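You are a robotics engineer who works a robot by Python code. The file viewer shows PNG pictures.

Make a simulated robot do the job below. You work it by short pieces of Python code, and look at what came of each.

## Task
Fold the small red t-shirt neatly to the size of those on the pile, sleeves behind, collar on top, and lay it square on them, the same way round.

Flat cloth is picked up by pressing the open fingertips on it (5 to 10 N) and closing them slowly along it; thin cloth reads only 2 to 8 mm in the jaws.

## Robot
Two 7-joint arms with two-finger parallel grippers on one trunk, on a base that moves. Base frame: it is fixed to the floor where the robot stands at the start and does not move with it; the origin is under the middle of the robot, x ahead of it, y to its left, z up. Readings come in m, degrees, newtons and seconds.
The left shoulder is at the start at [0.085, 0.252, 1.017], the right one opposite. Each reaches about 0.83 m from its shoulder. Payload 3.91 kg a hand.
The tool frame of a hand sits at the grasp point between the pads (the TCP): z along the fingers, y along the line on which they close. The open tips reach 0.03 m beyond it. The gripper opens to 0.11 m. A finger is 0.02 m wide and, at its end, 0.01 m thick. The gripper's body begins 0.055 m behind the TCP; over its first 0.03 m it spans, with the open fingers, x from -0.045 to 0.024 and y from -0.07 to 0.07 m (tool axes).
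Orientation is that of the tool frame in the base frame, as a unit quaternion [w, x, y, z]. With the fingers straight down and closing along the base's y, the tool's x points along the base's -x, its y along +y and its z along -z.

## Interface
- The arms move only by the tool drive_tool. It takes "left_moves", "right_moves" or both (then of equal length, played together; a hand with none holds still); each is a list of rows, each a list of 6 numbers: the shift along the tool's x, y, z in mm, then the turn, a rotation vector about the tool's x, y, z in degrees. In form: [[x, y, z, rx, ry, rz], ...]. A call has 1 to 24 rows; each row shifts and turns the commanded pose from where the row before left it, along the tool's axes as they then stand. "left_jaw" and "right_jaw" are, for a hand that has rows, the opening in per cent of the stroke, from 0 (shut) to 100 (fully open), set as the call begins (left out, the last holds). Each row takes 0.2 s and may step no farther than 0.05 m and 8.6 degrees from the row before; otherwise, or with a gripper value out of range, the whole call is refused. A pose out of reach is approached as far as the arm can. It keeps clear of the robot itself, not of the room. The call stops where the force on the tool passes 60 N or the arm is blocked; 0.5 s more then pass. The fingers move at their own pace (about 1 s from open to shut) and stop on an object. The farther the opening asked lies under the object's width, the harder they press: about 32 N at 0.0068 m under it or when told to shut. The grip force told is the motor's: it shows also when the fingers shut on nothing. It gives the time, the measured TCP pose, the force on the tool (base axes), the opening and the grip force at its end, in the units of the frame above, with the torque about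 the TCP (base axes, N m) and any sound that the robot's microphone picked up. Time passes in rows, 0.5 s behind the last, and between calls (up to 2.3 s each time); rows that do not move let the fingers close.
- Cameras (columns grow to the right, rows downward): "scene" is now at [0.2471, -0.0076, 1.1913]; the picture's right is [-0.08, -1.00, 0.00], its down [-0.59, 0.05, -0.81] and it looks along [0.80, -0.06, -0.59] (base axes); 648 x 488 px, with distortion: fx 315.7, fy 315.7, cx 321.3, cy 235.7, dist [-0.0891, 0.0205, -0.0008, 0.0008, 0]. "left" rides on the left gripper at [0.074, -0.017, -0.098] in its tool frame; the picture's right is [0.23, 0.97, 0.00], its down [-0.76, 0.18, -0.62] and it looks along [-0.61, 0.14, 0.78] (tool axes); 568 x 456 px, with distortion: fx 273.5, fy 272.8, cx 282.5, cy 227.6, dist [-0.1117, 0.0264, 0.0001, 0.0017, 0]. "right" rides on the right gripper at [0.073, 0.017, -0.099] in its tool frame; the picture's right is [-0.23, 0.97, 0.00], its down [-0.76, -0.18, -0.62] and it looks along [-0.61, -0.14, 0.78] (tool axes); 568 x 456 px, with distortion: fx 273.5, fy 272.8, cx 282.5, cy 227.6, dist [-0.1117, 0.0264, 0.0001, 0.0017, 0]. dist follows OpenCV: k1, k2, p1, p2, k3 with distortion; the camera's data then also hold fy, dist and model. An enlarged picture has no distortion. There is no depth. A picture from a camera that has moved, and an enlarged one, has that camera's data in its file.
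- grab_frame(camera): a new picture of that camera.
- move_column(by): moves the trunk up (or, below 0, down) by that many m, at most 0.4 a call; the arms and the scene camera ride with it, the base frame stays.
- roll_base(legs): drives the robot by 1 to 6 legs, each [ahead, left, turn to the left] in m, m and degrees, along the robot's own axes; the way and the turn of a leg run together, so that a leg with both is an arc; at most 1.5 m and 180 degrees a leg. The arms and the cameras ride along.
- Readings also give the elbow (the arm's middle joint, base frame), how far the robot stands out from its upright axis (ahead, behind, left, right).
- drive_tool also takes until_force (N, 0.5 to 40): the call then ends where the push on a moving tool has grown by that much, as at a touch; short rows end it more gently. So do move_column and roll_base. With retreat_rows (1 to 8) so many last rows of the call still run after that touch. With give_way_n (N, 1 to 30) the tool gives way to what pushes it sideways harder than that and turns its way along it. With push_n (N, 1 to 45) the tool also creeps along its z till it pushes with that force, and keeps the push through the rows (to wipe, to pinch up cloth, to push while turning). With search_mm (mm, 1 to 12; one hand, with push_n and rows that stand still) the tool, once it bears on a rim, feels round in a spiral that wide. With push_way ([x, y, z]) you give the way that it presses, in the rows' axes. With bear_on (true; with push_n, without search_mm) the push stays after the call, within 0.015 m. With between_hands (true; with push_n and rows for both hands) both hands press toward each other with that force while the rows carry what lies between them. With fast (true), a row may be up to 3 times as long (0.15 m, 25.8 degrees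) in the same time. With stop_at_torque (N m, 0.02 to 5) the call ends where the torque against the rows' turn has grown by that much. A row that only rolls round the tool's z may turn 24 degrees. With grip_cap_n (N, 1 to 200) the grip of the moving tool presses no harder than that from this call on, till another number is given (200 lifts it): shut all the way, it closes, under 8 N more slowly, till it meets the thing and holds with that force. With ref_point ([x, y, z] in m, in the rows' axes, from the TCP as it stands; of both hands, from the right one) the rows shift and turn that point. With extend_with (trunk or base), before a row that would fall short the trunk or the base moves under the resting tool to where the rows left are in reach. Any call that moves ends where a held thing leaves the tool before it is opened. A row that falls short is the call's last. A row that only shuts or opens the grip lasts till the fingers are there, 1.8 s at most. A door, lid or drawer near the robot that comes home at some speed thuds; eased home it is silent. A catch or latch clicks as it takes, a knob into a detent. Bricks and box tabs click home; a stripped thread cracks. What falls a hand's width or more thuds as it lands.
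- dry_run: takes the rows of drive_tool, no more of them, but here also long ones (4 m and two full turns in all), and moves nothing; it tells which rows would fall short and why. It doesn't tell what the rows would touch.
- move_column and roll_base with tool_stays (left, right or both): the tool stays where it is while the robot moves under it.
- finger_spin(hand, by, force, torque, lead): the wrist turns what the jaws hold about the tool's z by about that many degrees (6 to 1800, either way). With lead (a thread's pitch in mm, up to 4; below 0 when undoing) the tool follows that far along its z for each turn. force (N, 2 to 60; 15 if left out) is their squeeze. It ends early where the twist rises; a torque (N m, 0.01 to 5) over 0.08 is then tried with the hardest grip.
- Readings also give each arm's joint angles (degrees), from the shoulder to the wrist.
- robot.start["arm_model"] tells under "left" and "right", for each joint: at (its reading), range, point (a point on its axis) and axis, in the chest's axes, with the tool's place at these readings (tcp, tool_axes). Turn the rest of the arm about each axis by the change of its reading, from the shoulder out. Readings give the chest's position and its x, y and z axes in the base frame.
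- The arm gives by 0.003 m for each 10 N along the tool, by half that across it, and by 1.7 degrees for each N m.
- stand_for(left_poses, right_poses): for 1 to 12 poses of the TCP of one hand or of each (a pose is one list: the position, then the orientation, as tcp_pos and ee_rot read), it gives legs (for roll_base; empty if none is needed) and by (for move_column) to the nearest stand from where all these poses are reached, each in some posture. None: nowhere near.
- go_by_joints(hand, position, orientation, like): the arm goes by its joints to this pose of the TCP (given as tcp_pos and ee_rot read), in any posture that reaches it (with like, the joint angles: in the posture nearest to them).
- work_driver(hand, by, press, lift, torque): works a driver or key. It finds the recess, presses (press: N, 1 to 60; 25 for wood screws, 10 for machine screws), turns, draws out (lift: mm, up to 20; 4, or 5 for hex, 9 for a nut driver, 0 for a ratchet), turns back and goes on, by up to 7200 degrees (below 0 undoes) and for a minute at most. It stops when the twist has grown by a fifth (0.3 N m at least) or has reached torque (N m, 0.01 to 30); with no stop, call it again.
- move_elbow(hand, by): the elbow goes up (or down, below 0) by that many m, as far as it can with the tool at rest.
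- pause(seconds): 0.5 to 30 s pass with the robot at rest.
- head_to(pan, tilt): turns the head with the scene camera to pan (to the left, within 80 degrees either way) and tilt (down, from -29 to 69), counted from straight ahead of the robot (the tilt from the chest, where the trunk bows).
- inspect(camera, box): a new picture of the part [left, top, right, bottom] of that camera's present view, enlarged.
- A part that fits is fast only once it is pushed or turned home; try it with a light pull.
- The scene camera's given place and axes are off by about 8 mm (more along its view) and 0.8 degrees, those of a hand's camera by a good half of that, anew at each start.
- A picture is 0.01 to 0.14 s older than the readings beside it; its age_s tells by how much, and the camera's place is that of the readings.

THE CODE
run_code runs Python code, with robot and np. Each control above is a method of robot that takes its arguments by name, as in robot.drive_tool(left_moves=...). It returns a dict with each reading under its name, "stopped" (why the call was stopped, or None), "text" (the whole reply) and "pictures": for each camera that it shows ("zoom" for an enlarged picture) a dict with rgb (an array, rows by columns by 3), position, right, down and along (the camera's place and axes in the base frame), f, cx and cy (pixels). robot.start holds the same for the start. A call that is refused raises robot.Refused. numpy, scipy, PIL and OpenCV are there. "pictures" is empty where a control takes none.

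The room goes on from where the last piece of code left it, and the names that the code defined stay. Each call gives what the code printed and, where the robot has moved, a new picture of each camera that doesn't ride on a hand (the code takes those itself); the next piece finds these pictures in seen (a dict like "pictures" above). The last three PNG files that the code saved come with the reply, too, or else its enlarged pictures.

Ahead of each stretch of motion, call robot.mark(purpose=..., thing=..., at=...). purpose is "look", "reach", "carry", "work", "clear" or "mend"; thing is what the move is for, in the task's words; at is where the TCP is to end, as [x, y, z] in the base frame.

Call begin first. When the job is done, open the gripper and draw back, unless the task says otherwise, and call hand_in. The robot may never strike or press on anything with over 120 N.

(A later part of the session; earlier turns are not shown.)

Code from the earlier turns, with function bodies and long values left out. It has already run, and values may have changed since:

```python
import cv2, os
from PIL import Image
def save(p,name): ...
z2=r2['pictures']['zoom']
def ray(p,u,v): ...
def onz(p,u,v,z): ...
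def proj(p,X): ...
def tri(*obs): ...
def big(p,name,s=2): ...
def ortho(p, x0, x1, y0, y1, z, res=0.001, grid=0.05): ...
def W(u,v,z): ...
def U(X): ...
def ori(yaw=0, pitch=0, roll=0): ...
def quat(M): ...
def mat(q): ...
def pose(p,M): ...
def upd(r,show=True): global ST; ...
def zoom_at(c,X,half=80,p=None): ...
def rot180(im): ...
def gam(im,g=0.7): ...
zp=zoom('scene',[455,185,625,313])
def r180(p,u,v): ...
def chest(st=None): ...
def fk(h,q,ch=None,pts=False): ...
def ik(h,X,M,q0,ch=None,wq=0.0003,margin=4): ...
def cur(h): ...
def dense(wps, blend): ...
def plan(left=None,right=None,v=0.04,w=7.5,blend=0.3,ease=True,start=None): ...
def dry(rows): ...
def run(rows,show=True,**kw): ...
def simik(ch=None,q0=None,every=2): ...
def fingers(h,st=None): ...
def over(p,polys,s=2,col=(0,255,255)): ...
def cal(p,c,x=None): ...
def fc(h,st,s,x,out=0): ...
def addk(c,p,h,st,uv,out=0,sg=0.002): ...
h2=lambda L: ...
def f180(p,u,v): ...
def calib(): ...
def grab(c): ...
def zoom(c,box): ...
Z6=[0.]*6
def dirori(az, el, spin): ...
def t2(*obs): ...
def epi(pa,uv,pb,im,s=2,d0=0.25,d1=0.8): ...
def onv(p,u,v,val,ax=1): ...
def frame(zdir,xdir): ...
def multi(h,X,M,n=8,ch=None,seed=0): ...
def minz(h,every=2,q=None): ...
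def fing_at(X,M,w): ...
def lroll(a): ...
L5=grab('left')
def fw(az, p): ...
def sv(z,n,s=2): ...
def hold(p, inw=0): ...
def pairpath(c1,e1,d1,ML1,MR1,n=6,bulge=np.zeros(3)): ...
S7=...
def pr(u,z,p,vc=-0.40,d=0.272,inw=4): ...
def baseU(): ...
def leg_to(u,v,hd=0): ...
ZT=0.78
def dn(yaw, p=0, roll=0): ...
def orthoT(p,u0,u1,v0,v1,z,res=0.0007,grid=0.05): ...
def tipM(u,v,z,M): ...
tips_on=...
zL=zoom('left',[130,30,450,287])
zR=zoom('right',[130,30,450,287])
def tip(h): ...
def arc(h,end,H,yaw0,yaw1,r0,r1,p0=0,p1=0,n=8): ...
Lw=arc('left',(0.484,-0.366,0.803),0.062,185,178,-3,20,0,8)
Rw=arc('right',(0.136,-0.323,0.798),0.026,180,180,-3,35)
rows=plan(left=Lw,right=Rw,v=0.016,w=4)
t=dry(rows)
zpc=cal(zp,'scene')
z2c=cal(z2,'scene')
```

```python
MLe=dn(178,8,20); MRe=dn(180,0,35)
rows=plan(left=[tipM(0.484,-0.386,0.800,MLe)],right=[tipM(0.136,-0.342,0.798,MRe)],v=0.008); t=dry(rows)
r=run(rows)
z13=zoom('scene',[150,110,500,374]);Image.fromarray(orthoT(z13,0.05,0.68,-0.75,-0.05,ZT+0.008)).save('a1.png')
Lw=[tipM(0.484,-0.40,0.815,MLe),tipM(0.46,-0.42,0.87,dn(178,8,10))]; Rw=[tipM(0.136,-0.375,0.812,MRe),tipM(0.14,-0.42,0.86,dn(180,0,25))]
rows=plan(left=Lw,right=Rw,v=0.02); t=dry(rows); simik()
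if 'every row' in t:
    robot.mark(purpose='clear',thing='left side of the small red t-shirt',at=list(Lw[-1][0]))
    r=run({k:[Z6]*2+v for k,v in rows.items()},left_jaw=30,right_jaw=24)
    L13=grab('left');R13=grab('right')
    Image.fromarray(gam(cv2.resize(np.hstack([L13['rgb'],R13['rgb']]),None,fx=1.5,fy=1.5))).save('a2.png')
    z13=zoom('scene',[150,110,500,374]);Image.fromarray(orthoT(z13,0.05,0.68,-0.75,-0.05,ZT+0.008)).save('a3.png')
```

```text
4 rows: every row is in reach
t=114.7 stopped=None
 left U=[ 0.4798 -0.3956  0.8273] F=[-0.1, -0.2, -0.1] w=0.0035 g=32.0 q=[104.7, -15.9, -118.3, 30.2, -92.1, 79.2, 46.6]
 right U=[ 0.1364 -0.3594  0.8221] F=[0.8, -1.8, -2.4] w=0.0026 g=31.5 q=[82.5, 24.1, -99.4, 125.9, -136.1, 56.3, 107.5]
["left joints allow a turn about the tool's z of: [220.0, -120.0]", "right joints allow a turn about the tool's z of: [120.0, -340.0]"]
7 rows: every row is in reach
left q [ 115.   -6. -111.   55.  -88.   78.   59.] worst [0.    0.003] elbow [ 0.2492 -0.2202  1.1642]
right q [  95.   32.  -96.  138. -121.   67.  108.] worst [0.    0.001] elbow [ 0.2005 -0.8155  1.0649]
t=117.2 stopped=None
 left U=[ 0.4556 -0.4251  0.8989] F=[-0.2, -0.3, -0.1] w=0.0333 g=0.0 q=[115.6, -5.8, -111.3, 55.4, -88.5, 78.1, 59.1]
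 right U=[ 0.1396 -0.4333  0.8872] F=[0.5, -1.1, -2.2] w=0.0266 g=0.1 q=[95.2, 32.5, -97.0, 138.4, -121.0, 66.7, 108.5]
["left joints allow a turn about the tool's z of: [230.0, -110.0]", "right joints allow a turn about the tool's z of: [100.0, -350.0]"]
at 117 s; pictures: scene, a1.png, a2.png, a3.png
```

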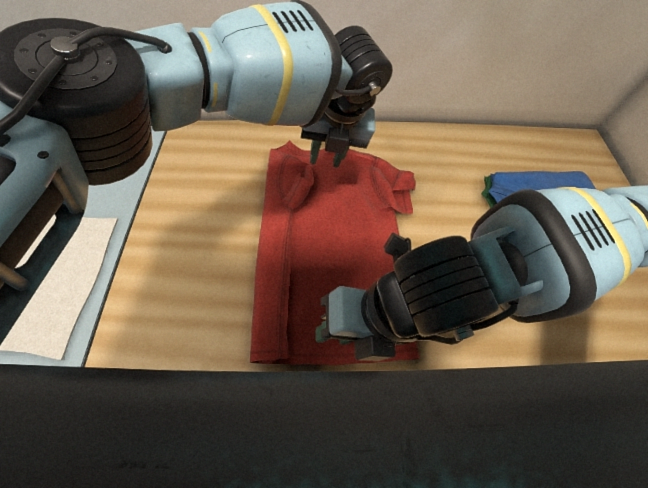

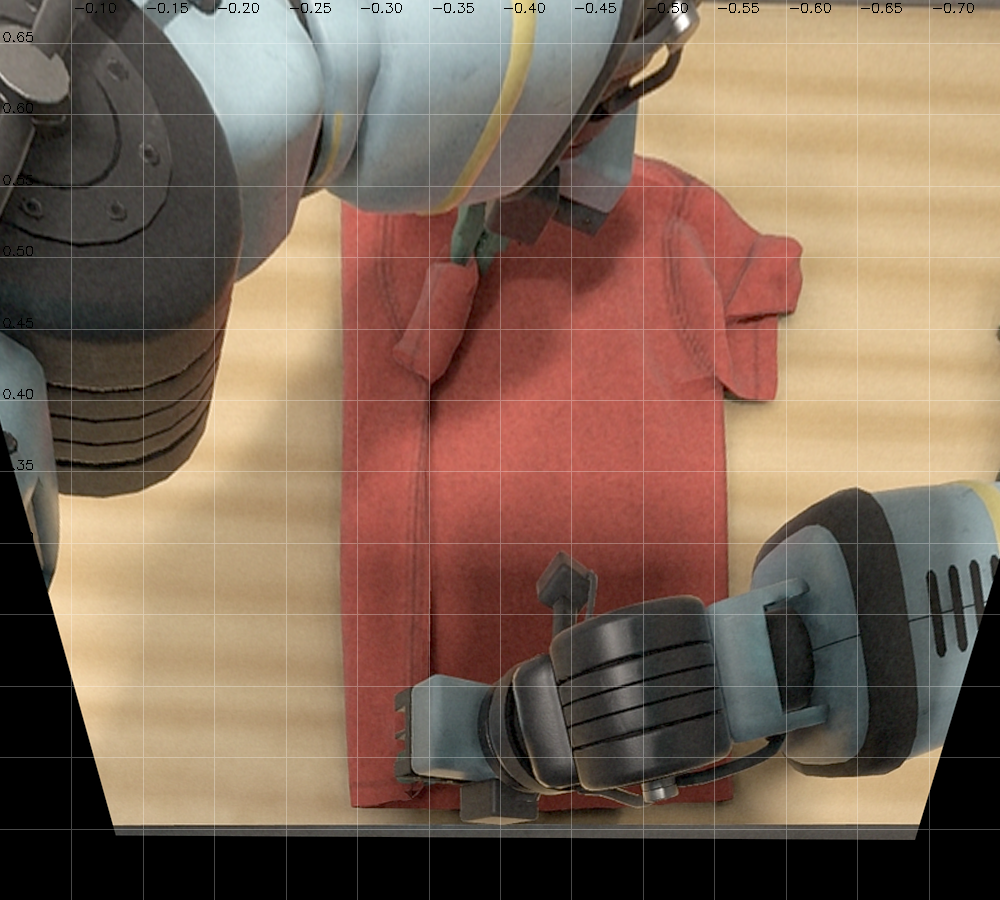

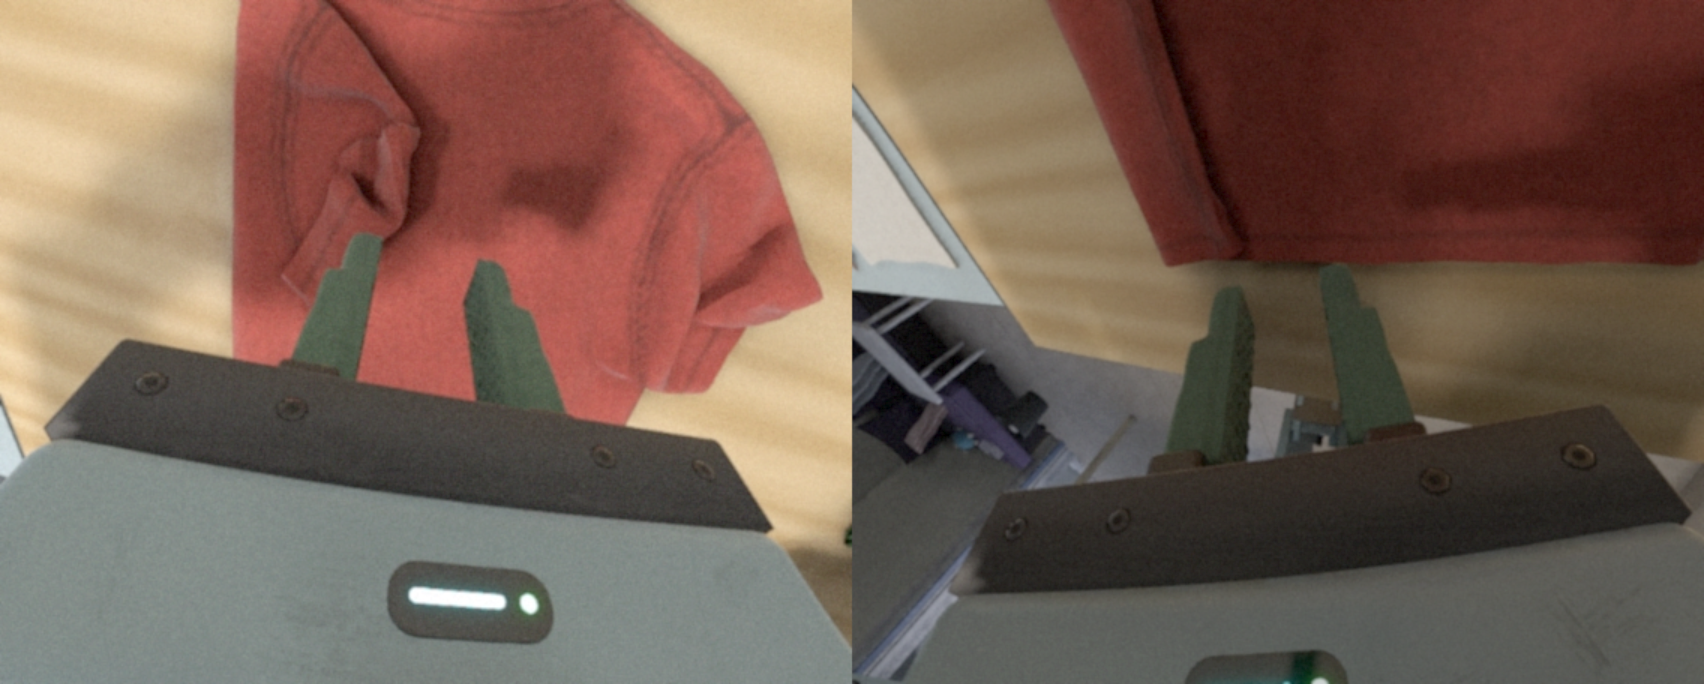

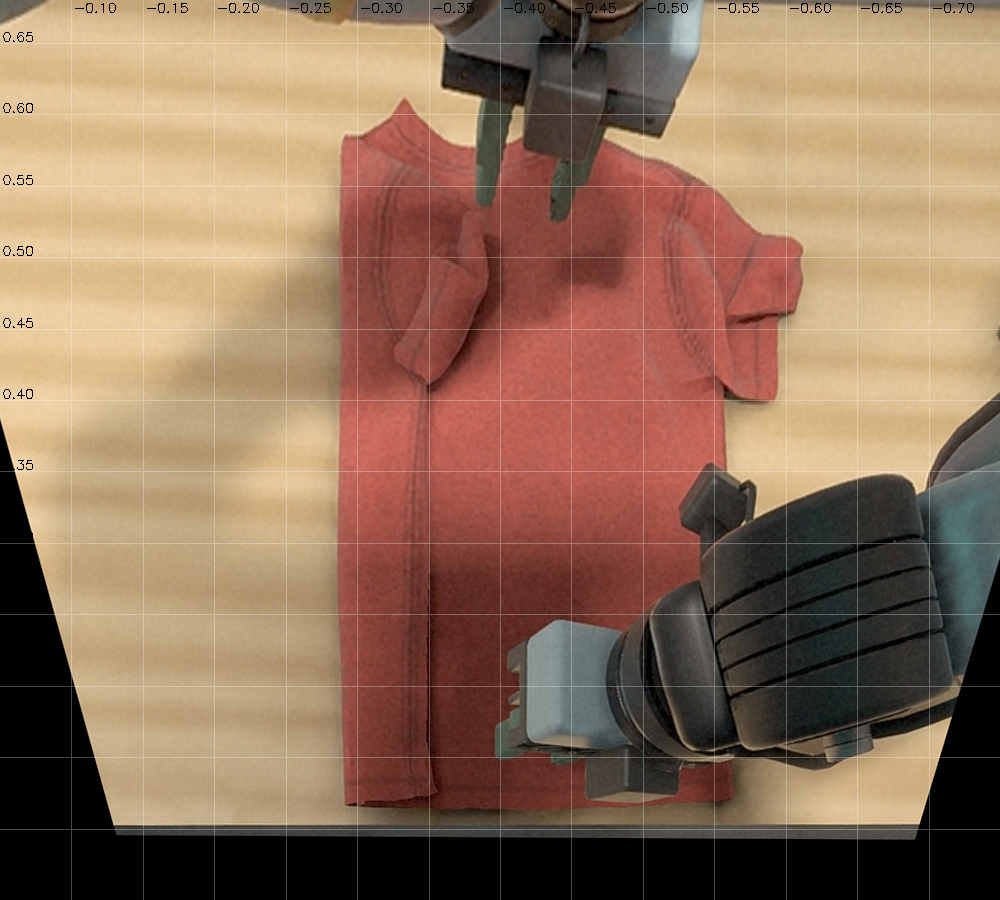

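```python
zA=zoom('scene',[262,145,352,213]); zL=zoom('left',[150,40,330,225]); zB=zoom('scene',[350,150,440,218]); zM=zoom('left',[400,60,568,280])
sv(zA,'a1.png');sv(zL,'a2.png');Image.fromarray(gam(cv2.resize(np.hstack([zB['rgb'][:456],zM['rgb']]),None,fx=1.4,fy=1.4,interpolation=cv2.INTER_CUBIC))).save('a3.png')
```

```text
Traceback (most recent call last):
  File "code53", line 3, in <module>
    sv(zA,'a1.png');sv(zL,'a2.png');Image.fromarray(gam(cv2.resize(np.hstack([zB['rgb'][:456],zM['rgb']]),None,fx=1.4,fy=1.4,interpolation=cv2.INTER_CUBIC))).save('a3.png')
                                                                   ~~~~~~~~~^^^^^^^^^^^^^^^^^^^^^^^^^^^^^
ValueError: all the input array dimensions except for the concatenation axis must match exactly, but along dimension 0, the array at index 0 has size 456 and the array at index 1 has size 453
at 117 s; pictures: a1.png, a2.png
```

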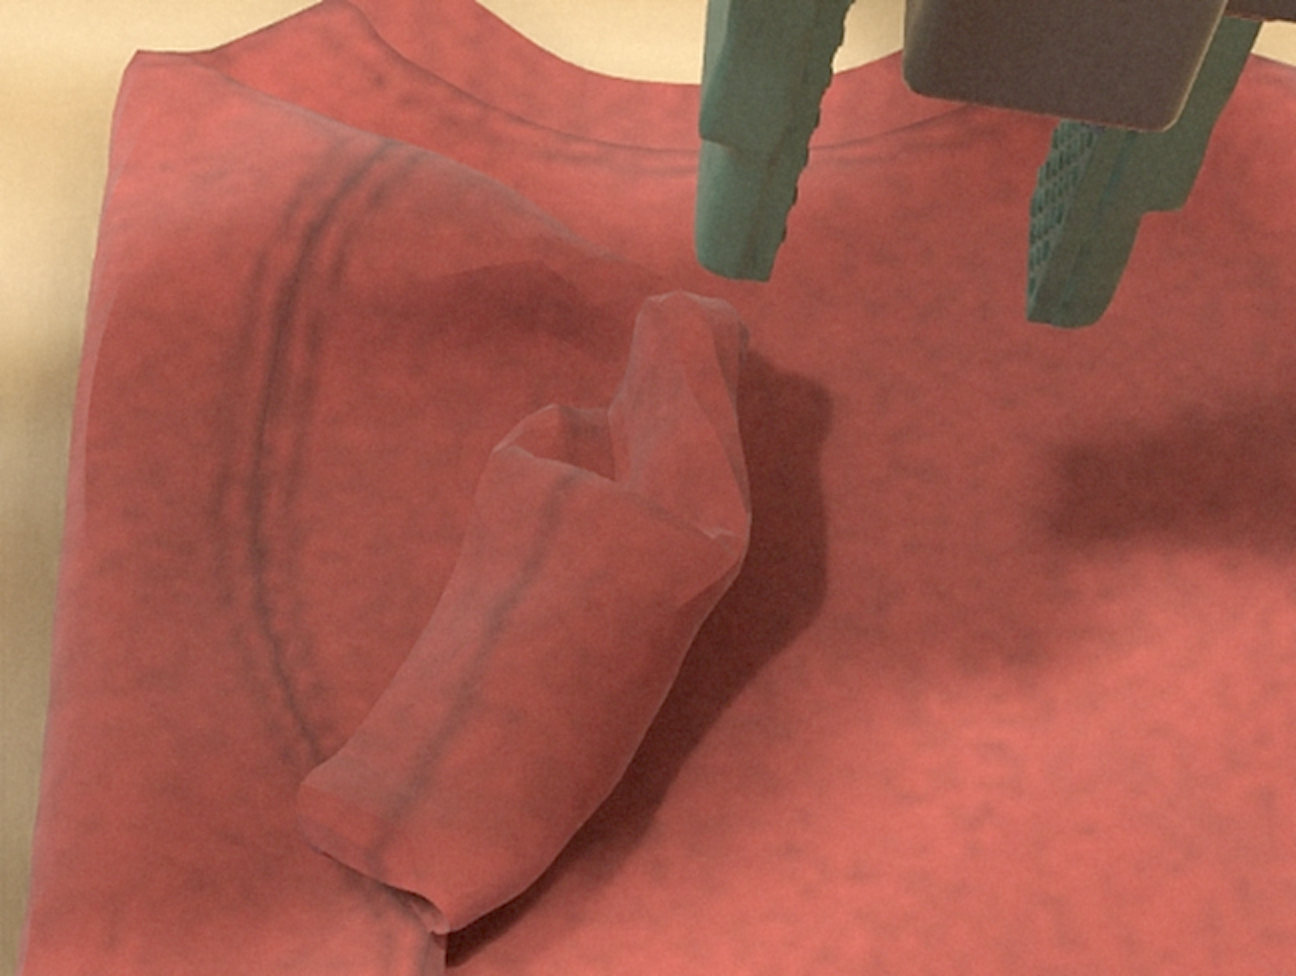

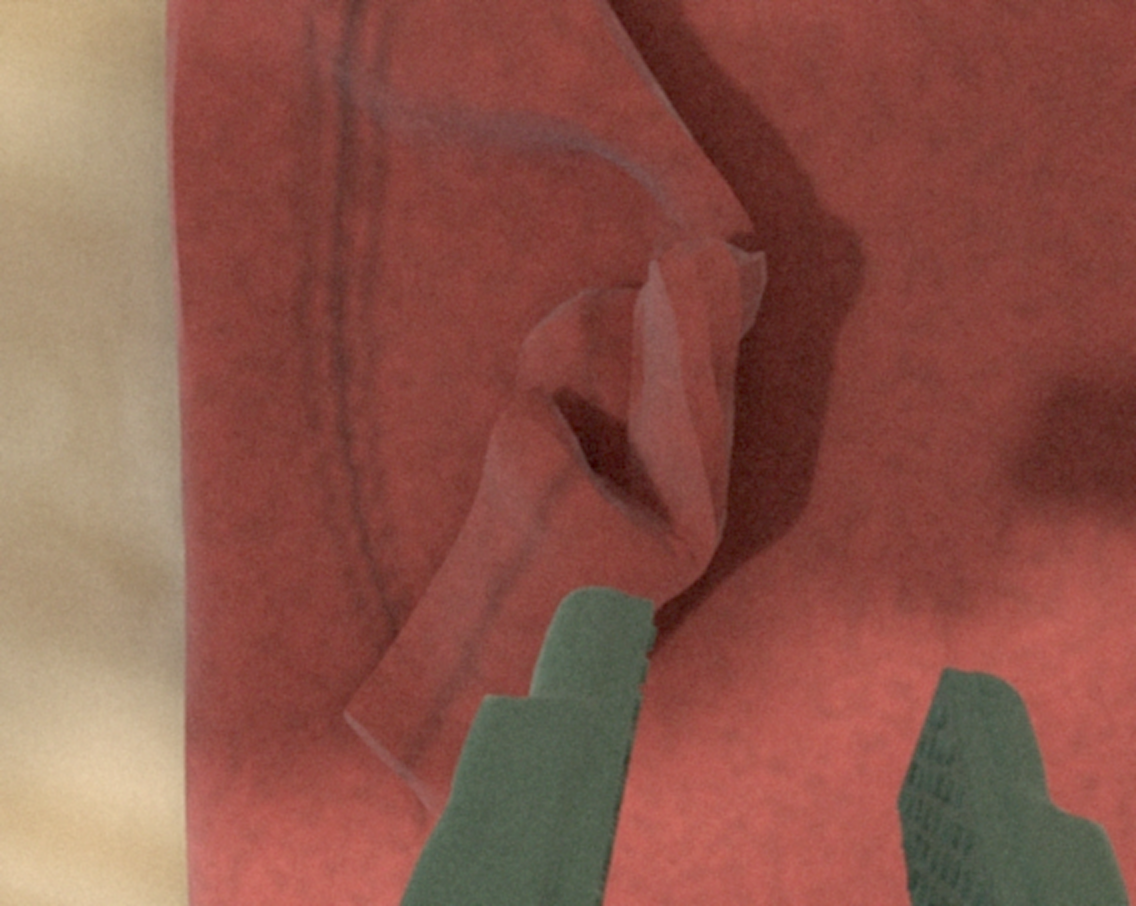

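```python
for n,a,b in (('low corner',(302,790),(345,715)),('crumple',(495,450),(525,370)),('apex',(735,540),(712,555)),('top',(680,295),(700,245)),('stitch',(570,480),(572,480)),('seam',(315,750),(395,620)),('far lip',(555,405),(590,290))):
    print(n,t2((zA,*a),(zL,*b)))
print('collar tip',t2((z13,0,0),(z13,1,1)) if 0 else '')
Image.fromarray(gam(cv2.resize(np.hstack([zB['rgb'][:450],zM['rgb'][:450]]),None,fx=1.4,fy=1.4,interpolation=cv2.INTER_CUBIC))).save('a3.png')
```

```text
low corner (array([ 0.4161, -0.3343,  0.812 ]), [0.004, 0.004])
crumple (array([ 0.48  , -0.3594,  0.8087]), [0.0048, 0.0048])
apex (array([ 0.4601, -0.3946,  0.8134]), [0.0043, 0.0043])
top (array([ 0.5028, -0.3861,  0.8175]), [0.0042, 0.0042])
stitch (array([ 0.4673, -0.3713,  0.8173]), [0.0047, 0.0047])
seam (array([ 0.4314, -0.3357,  0.7998]), [0.0059, 0.0059])
far lip (array([ 0.4928, -0.3673,  0.8043]), [0.0045, 0.0045])
collar tip
at 117 s; pictures: a3.png
```

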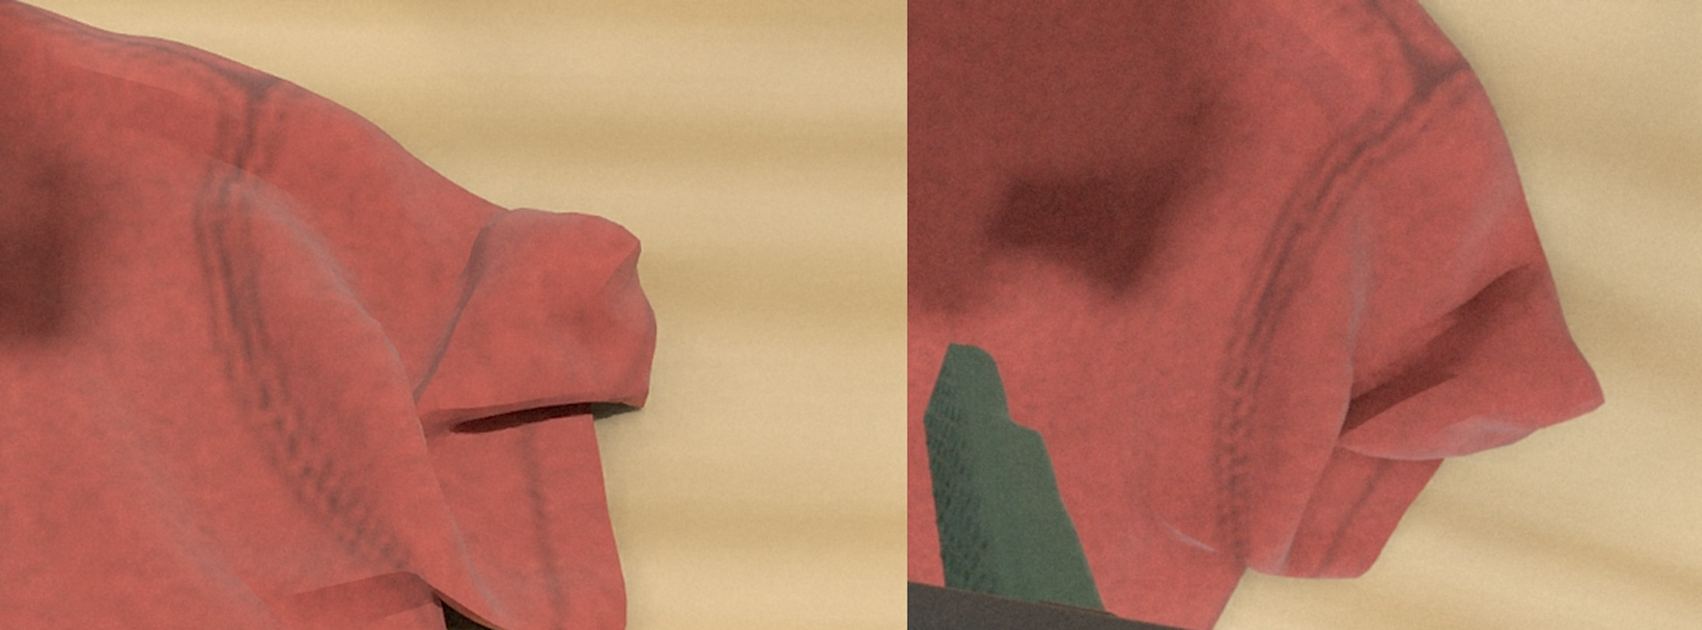

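```python
Ms=dn(168,6,0)
Lw=[tipM(0.468,-0.335,0.845,Ms),tipM(0.470,-0.322,0.801,Ms),tipM(0.458,-0.375,0.799,Ms),tipM(0.445,-0.43,0.797,Ms),tipM(0.41,-0.44,0.87,dn(175,3,0))]
Rw=[tipM(0.17,-0.55,0.89,dn(180,0,15)),tipM(0.25,-0.62,0.90,dn(180,0,8)),tipM(0.33,-0.64,0.90,dn(180,0,5)),tipM(0.40,-0.64,0.89,dn(180,0,3)),tipM(0.46,-0.625,0.87,dn(180,0,3))]
rows=plan(left=Lw,right=Rw,v=0.022,blend=0.12); t=dry(rows); simik()
print(np.array([U(p+0.03*m[:,2]) for p,m in plan.poses['left']]))
```

```text
23 rows: every row is in reach
left q [ 116.    2. -107.   70.  -85.   74.   63.] worst [0.    0.001] elbow [ 0.2545 -0.178   1.1666]
right q [106.  33. -91.  75. -92.  81.  42.] worst [0.007 1.949] elbow [ 0.2139 -0.8192  1.1269]
[[ 0.4599 -0.4198  0.8697]
 [ 0.4606 -0.413   0.8677]
 [ 0.4619 -0.3994  0.8636]
 [ 0.4633 -0.3857  0.8596]
 [ 0.4646 -0.3721  0.8557]
 [ 0.4659 -0.3584  0.8517]
 [ 0.4671 -0.3448  0.8478]
 [ 0.4681 -0.3346  0.8419]
 [ 0.4685 -0.3315  0.8331]
 [ 0.4689 -0.3288  0.8242]
 [ 0.4694 -0.3262  0.8152]
 [ 0.4698 -0.3236  0.8063]
 [ 0.4687 -0.3279  0.8008]
 [ 0.4656 -0.3416  0.8003]
 [ 0.4625 -0.3553  0.7997]
 [ 0.4594 -0.369   0.7992]
 [ 0.4558 -0.3844  0.7987]
 [ 0.4519 -0.4009  0.7981]
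 [ 0.448  -0.4174  0.7975]
 [ 0.4421 -0.4306  0.8031]
 [ 0.4329 -0.4334  0.8222]
 [ 0.4238 -0.436   0.8413]
 [ 0.4146 -0.4387  0.8604]
 [ 0.41   -0.44    0.87  ]]
at 117 s; pictures: scene
```

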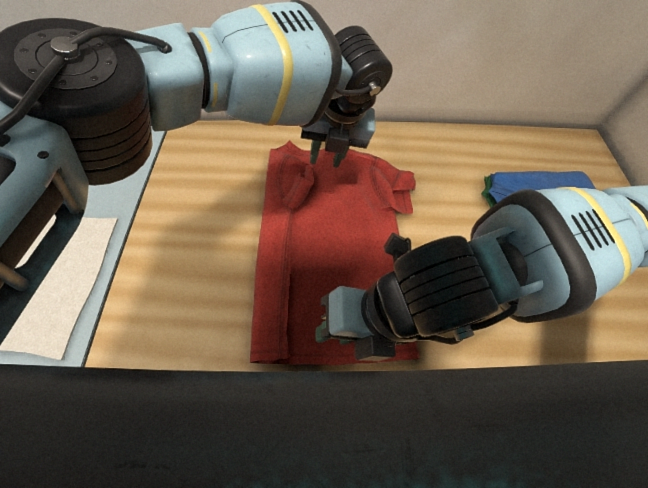

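```python
robot.mark(purpose='work',thing='left sleeve of the small red t-shirt',at=list(Lw[3][0]))
r=run(rows,left_jaw=0,right_jaw=36)
L13=grab('left');R13=grab('right')
Image.fromarray(gam(cv2.resize(np.hstack([L13['rgb'],R13['rgb']]),None,fx=1.5,fy=1.5))).save('a1.png')
z13=zoom('scene',[150,110,500,374]);Image.fromarray(orthoT(z13,0.05,0.68,-0.75,-0.05,ZT+0.008)).save('a2.png')
zR=zoom('right',[130,30,450,287]); Image.fromarray(gam(over(zR,fingers('right')+tips_on('right',ZT),2))).save('a3.png')
```

```text
t=122.3 stopped=None
 left U=[ 0.4086 -0.4398  0.9007] F=[-0.2, -0.3, -0.3] w=0.0000 g=22.5 q=[115.5, 1.5, -107.3, 69.8, -85.1, 73.2, 63.1]
 right U=[ 0.4612 -0.6246  0.8996] F=[-0.2, 0.0, -0.4] w=0.0394 g=0.0 q=[108.4, 32.3, -94.9, 74.1, -90.0, 79.6, 41.4]
["left joints allow a turn about the tool's z of: [230.0, -110.0]", "right joints allow a turn about the tool's z of: [130.0, -210.0]"]
at 122 s; pictures: scene, a1.png, a2.png, a3.png
```

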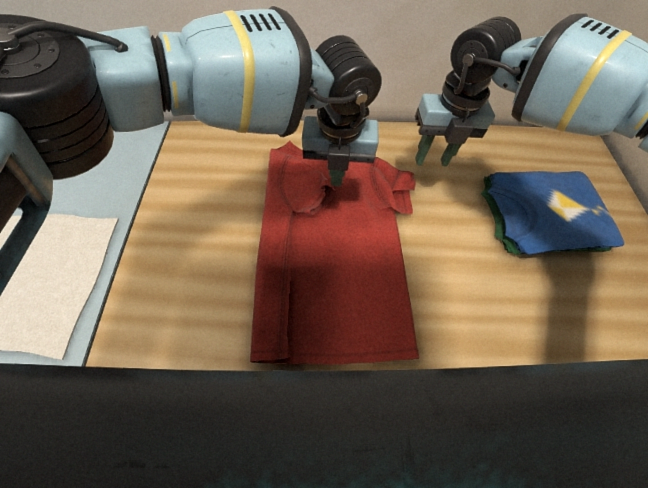

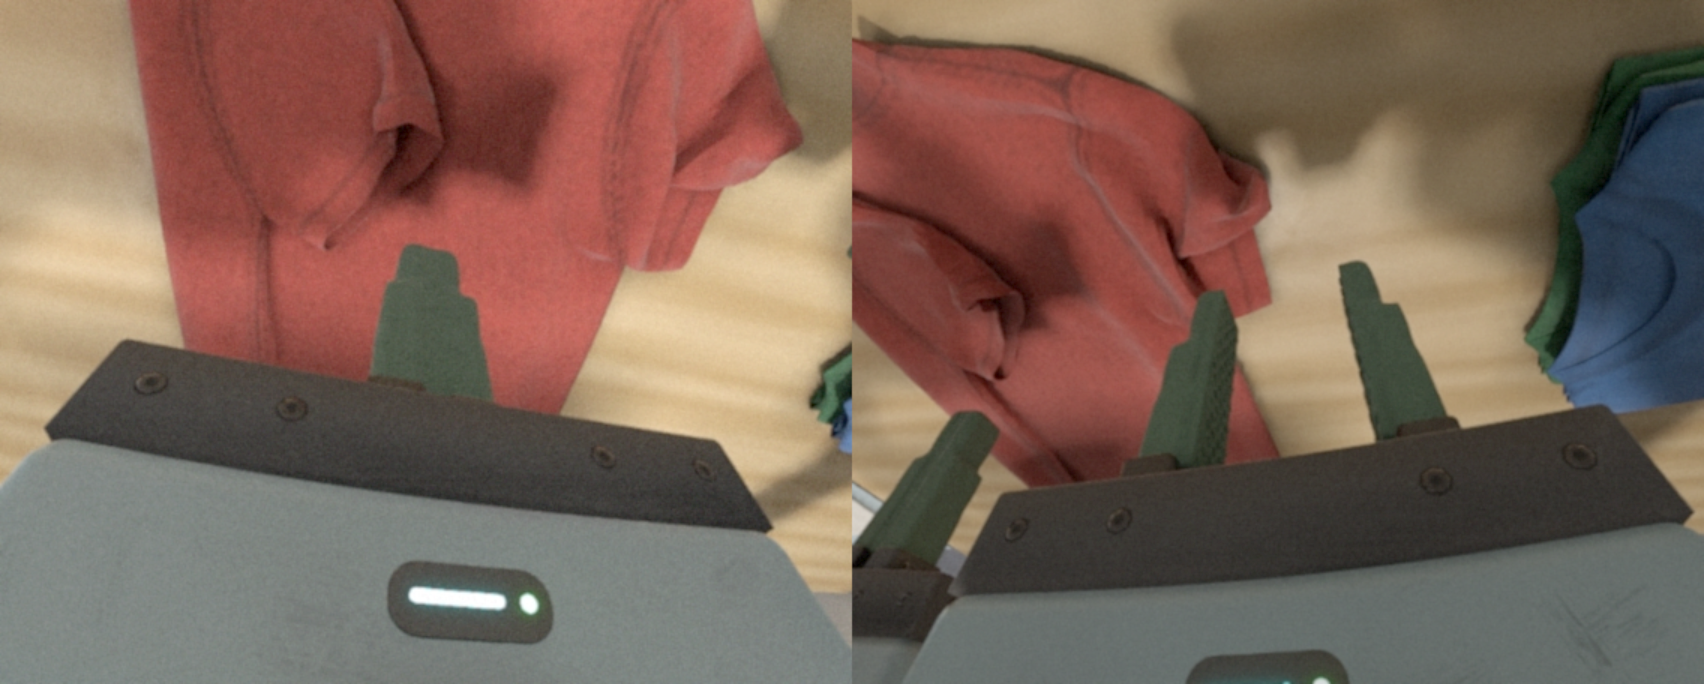

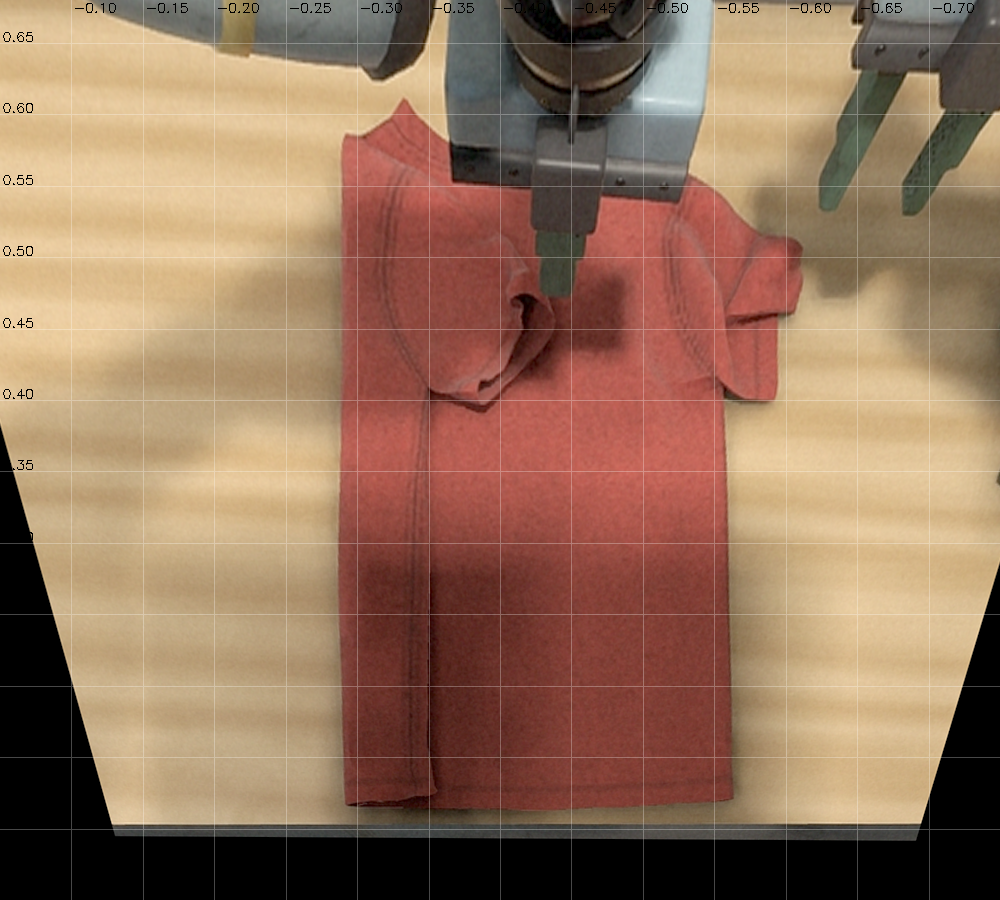

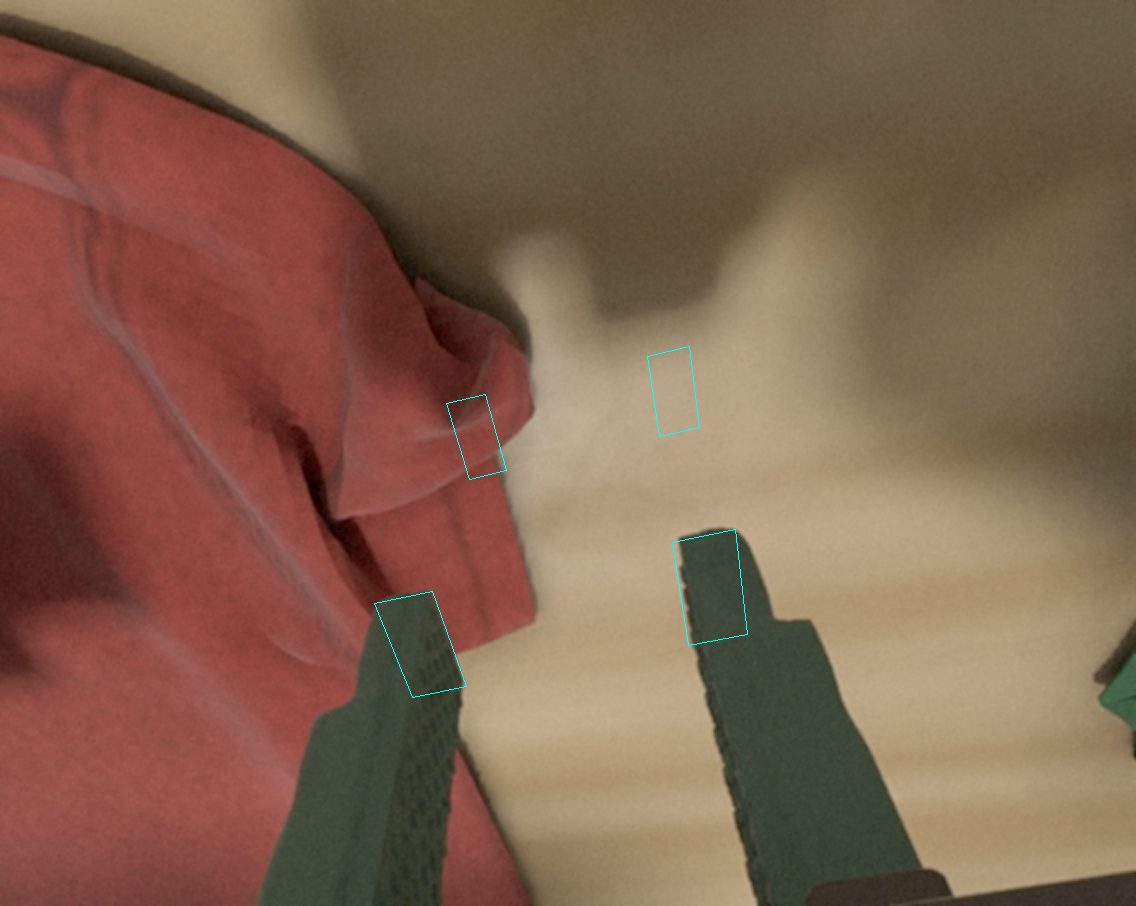

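```python
zB=zoom('scene',[375,160,435,205]); zR2=zoom('right',[205,80,315,168])
sv(zB,'a1.png',2);sv(zR2,'a2.png',2)
for uv in ((415,280),(490,320),(530,360),(530,410),(535,622)): print(uv,U(onz(zR,uv[0]/2,uv[1]/2,0.785)),U(onz(zR,uv[0]/2,uv[1]/2,0.80)))
```

```text
(415, 280) [ 0.4997 -0.5957  0.785 ] [ 0.5027 -0.5992  0.8   ]
(490, 320) [ 0.4881 -0.6097  0.785 ] [ 0.4919 -0.6122  0.8   ]
(530, 360) [ 0.4777 -0.6165  0.785 ] [ 0.4822 -0.6185  0.8   ]
(530, 410) [ 0.4663 -0.6138  0.785 ] [ 0.4716 -0.6159  0.8   ]
(535, 622) [ 0.4068 -0.601   0.785 ] [ 0.4164 -0.6041  0.8   ]
at 122 s; pictures: a1.png, a2.png
```

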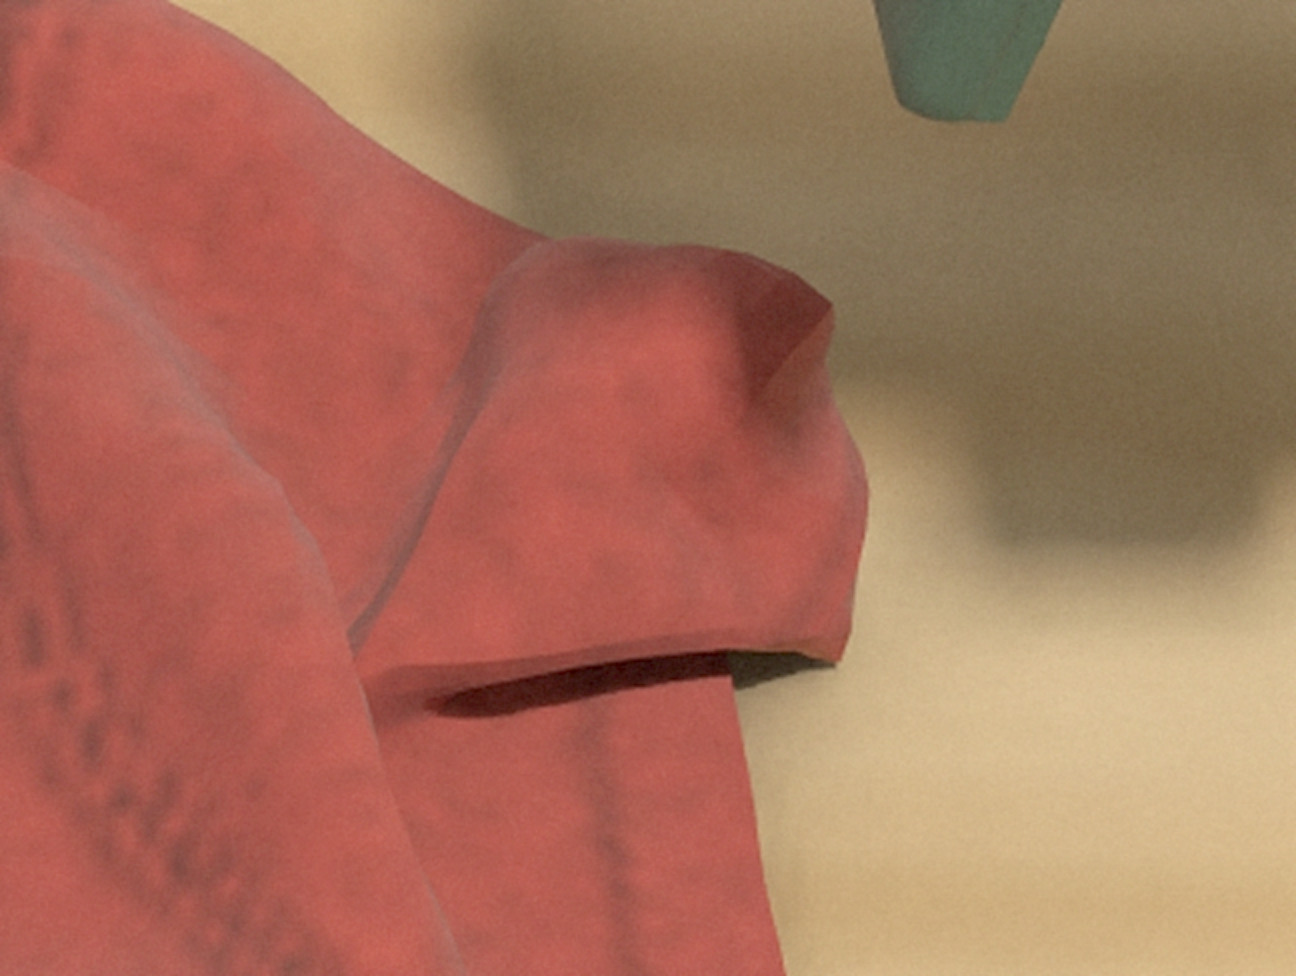

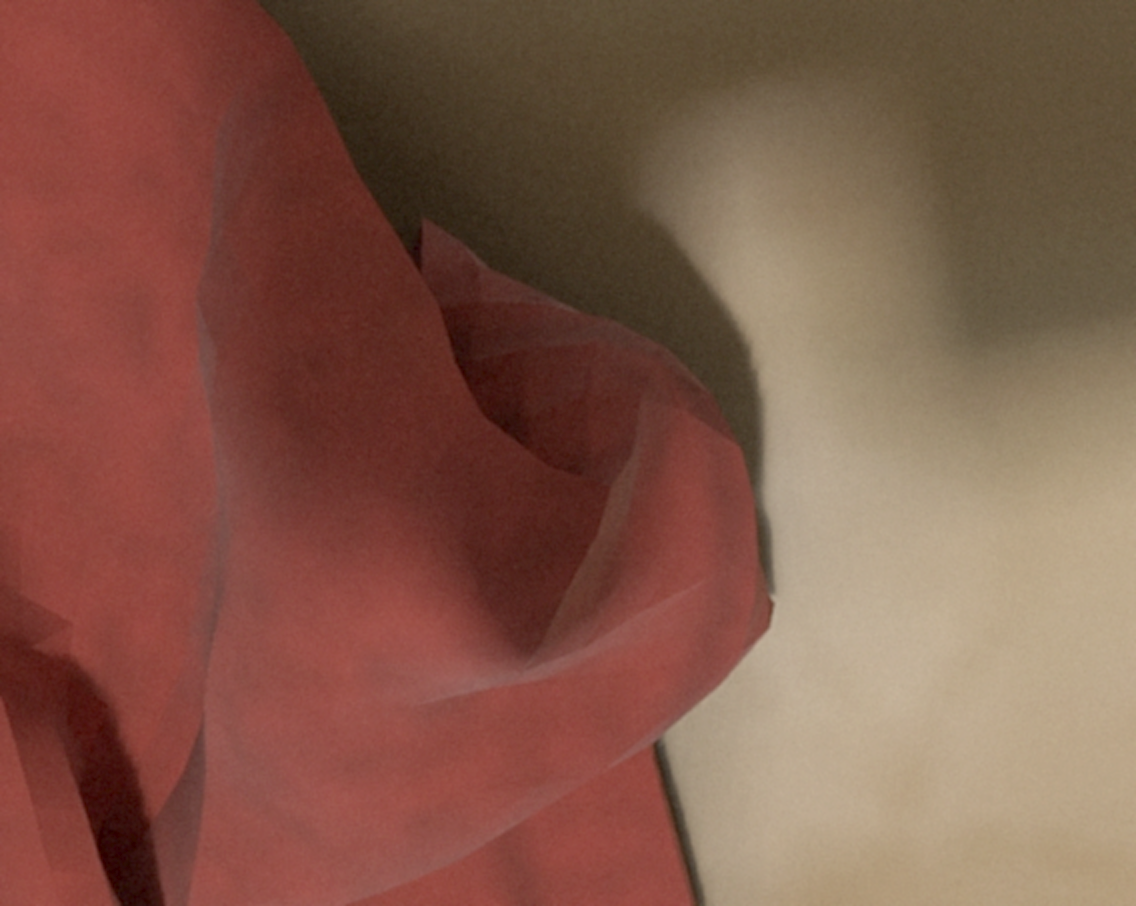

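```python
ML=dn(180,0,3); MRr=dn(180,0,3)
Lw=[tipM(0.19,-0.50,0.87,ML),tipM(0.142,-0.549,0.815,ML)]; Rw=[tipM(0.475,-0.61,0.85,MRr),tipM(0.481,-0.605,0.825,MRr)]
rows=plan(left=Lw,right=Rw,v=0.035); t=dry(rows); simik()
if 'every row' in t:
    robot.mark(purpose='reach',thing='right sleeve and hem corner of the small red t-shirt',at=list(W(0.481,-0.605,0.81)))
    r=run(rows,left_jaw=30,right_jaw=32)
    zL=zoom('left',[130,30,450,287]);zR=zoom('right',[130,30,450,287])
    Image.fromarray(gam(over(zL,fingers('left')+tips_on('left',ZT),2))).save('a1.png')
    Image.fromarray(gam(over(zR,fingers('right')+tips_on('right',ZT),2))).save('a2.png')
```

```text
10 rows: every row is in reach
left q [ 112.  -18. -112.   95.  -92.   72.  113.] worst [0.    0.002] elbow [ 0.2288 -0.2867  1.1476]
right q [104.  26. -96.  64. -91.  76.  38.] worst [0. 0.] elbow [ 0.2289 -0.7811  1.1127]
t=124.7 stopped=None
 left U=[ 0.1419 -0.5507  0.8465] F=[-0.1, -0.2, -0.2] w=0.0330 g=0.1 q=[110.9, -17.1, -110.6, 95.0, -93.4, 73.1, 112.6]
 right U=[ 0.4813 -0.6064  0.8544] F=[0.1, -0.4, -0.5] w=0.0355 g=0.0 q=[104.2, 26.1, -95.4, 64.2, -91.2, 75.5, 38.4]
["left joints allow a turn about the tool's z of: [30.0, -60.0]", "right joints allow a turn about the tool's z of: [130.0, -210.0]"]
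at 125 s; pictures: scene, a1.png, a2.png
```

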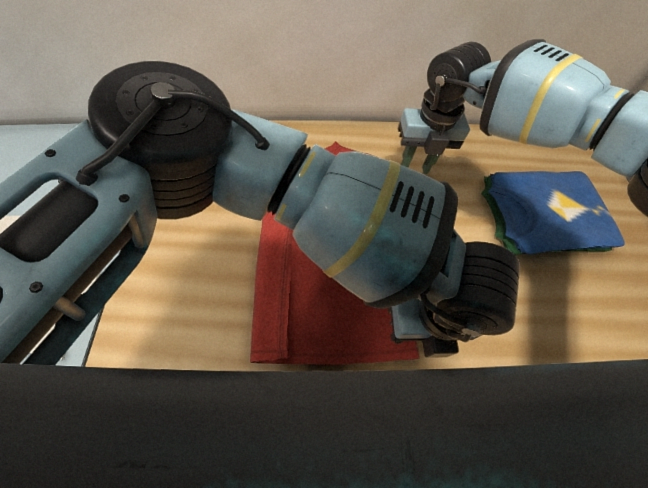

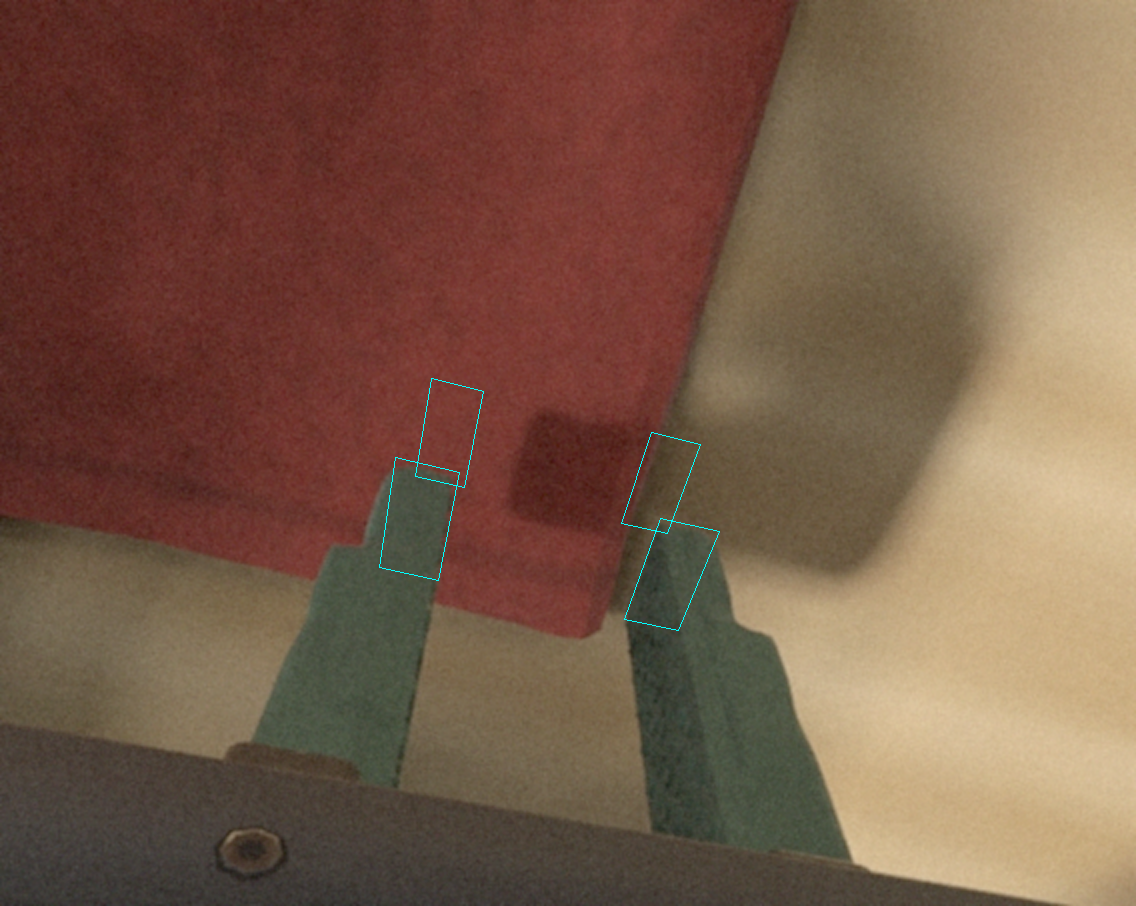

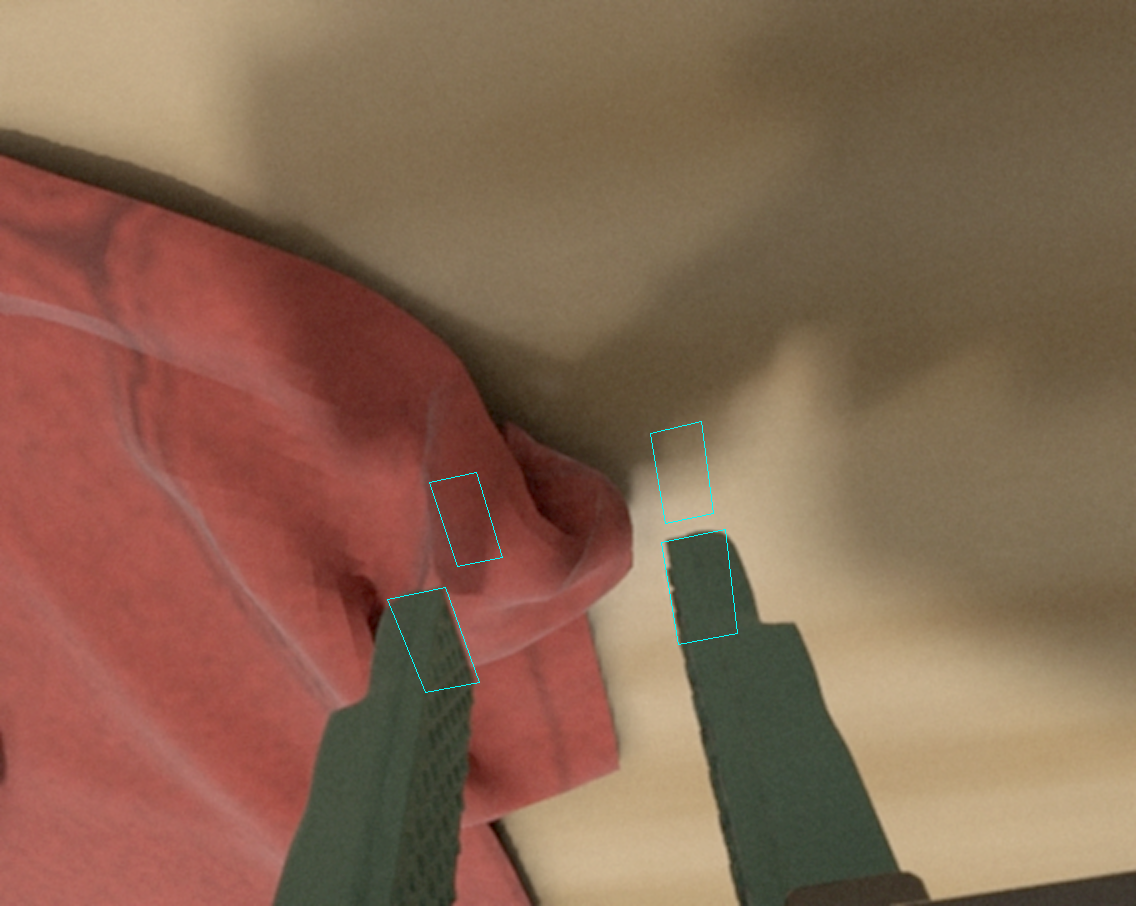

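```python
rows=plan(left=[tipM(0.134,-0.555,0.785,ML)],right=[tipM(0.479,-0.609,0.789,MRr)],v=0.012)
r=run(rows,show=False)
r=upd(robot.drive_tool(left_moves=[Z6]*5,right_moves=[Z6]*5,push_n=6))
robot.mark(purpose='work',thing='right side of the small red t-shirt',at=list(W(0.479,-0.597,0.812)))
r=upd(robot.drive_tool(left_moves=[[0,-3.2,0,0,0,0]]*4+[Z6]*2,right_moves=[[0,-3.2,0,0,0,0]]*4+[Z6]*2,push_n=6,left_jaw=0,right_jaw=0,grip_cap_n=30))
zL=zoom('left',[130,30,450,287]);zR=zoom('right',[130,30,450,287])
Image.fromarray(gam(cv2.resize(np.hstack([zL['rgb'],zR['rgb']]),None,fx=1.5,fy=1.5))).save('a1.png')
z13=zoom('scene',[150,110,500,374]);Image.fromarray(orthoT(z13,0.05,0.68,-0.75,-0.05,ZT+0.008)).save('a2.png')
```

```text
t=127.2 stopped=None
 left U=[ 0.1336 -0.5566  0.8144] F=[0.7, 0.7, 5.1] w=0.0330 g=0.0 q=[102.8, -17.5, -110.8, 92.0, -100.2, 75.7, 112.8]
 right U=[ 0.4787 -0.61    0.8101] F=[-1.0, -1.8, 5.7] w=0.0355 g=0.1 q=[99.9, 24.7, -96.2, 60.3, -92.5, 71.3, 36.3]
t=128.5 stopped=None
 left U=[ 0.1331 -0.5445  0.8149] F=[-0.9, -1.5, 8.6] w=0.0029 g=32.6 q=[103.3, -15.7, -111.0, 94.8, -100.6, 75.6, 113.9]
 right U=[ 0.4789 -0.5977  0.811 ] F=[0.5, -2.0, 5.1] w=0.0038 g=32.0 q=[100.1, 22.9, -96.4, 59.4, -92.7, 72.1, 37.3]
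at 129 s; pictures: scene, a1.png, a2.png
```

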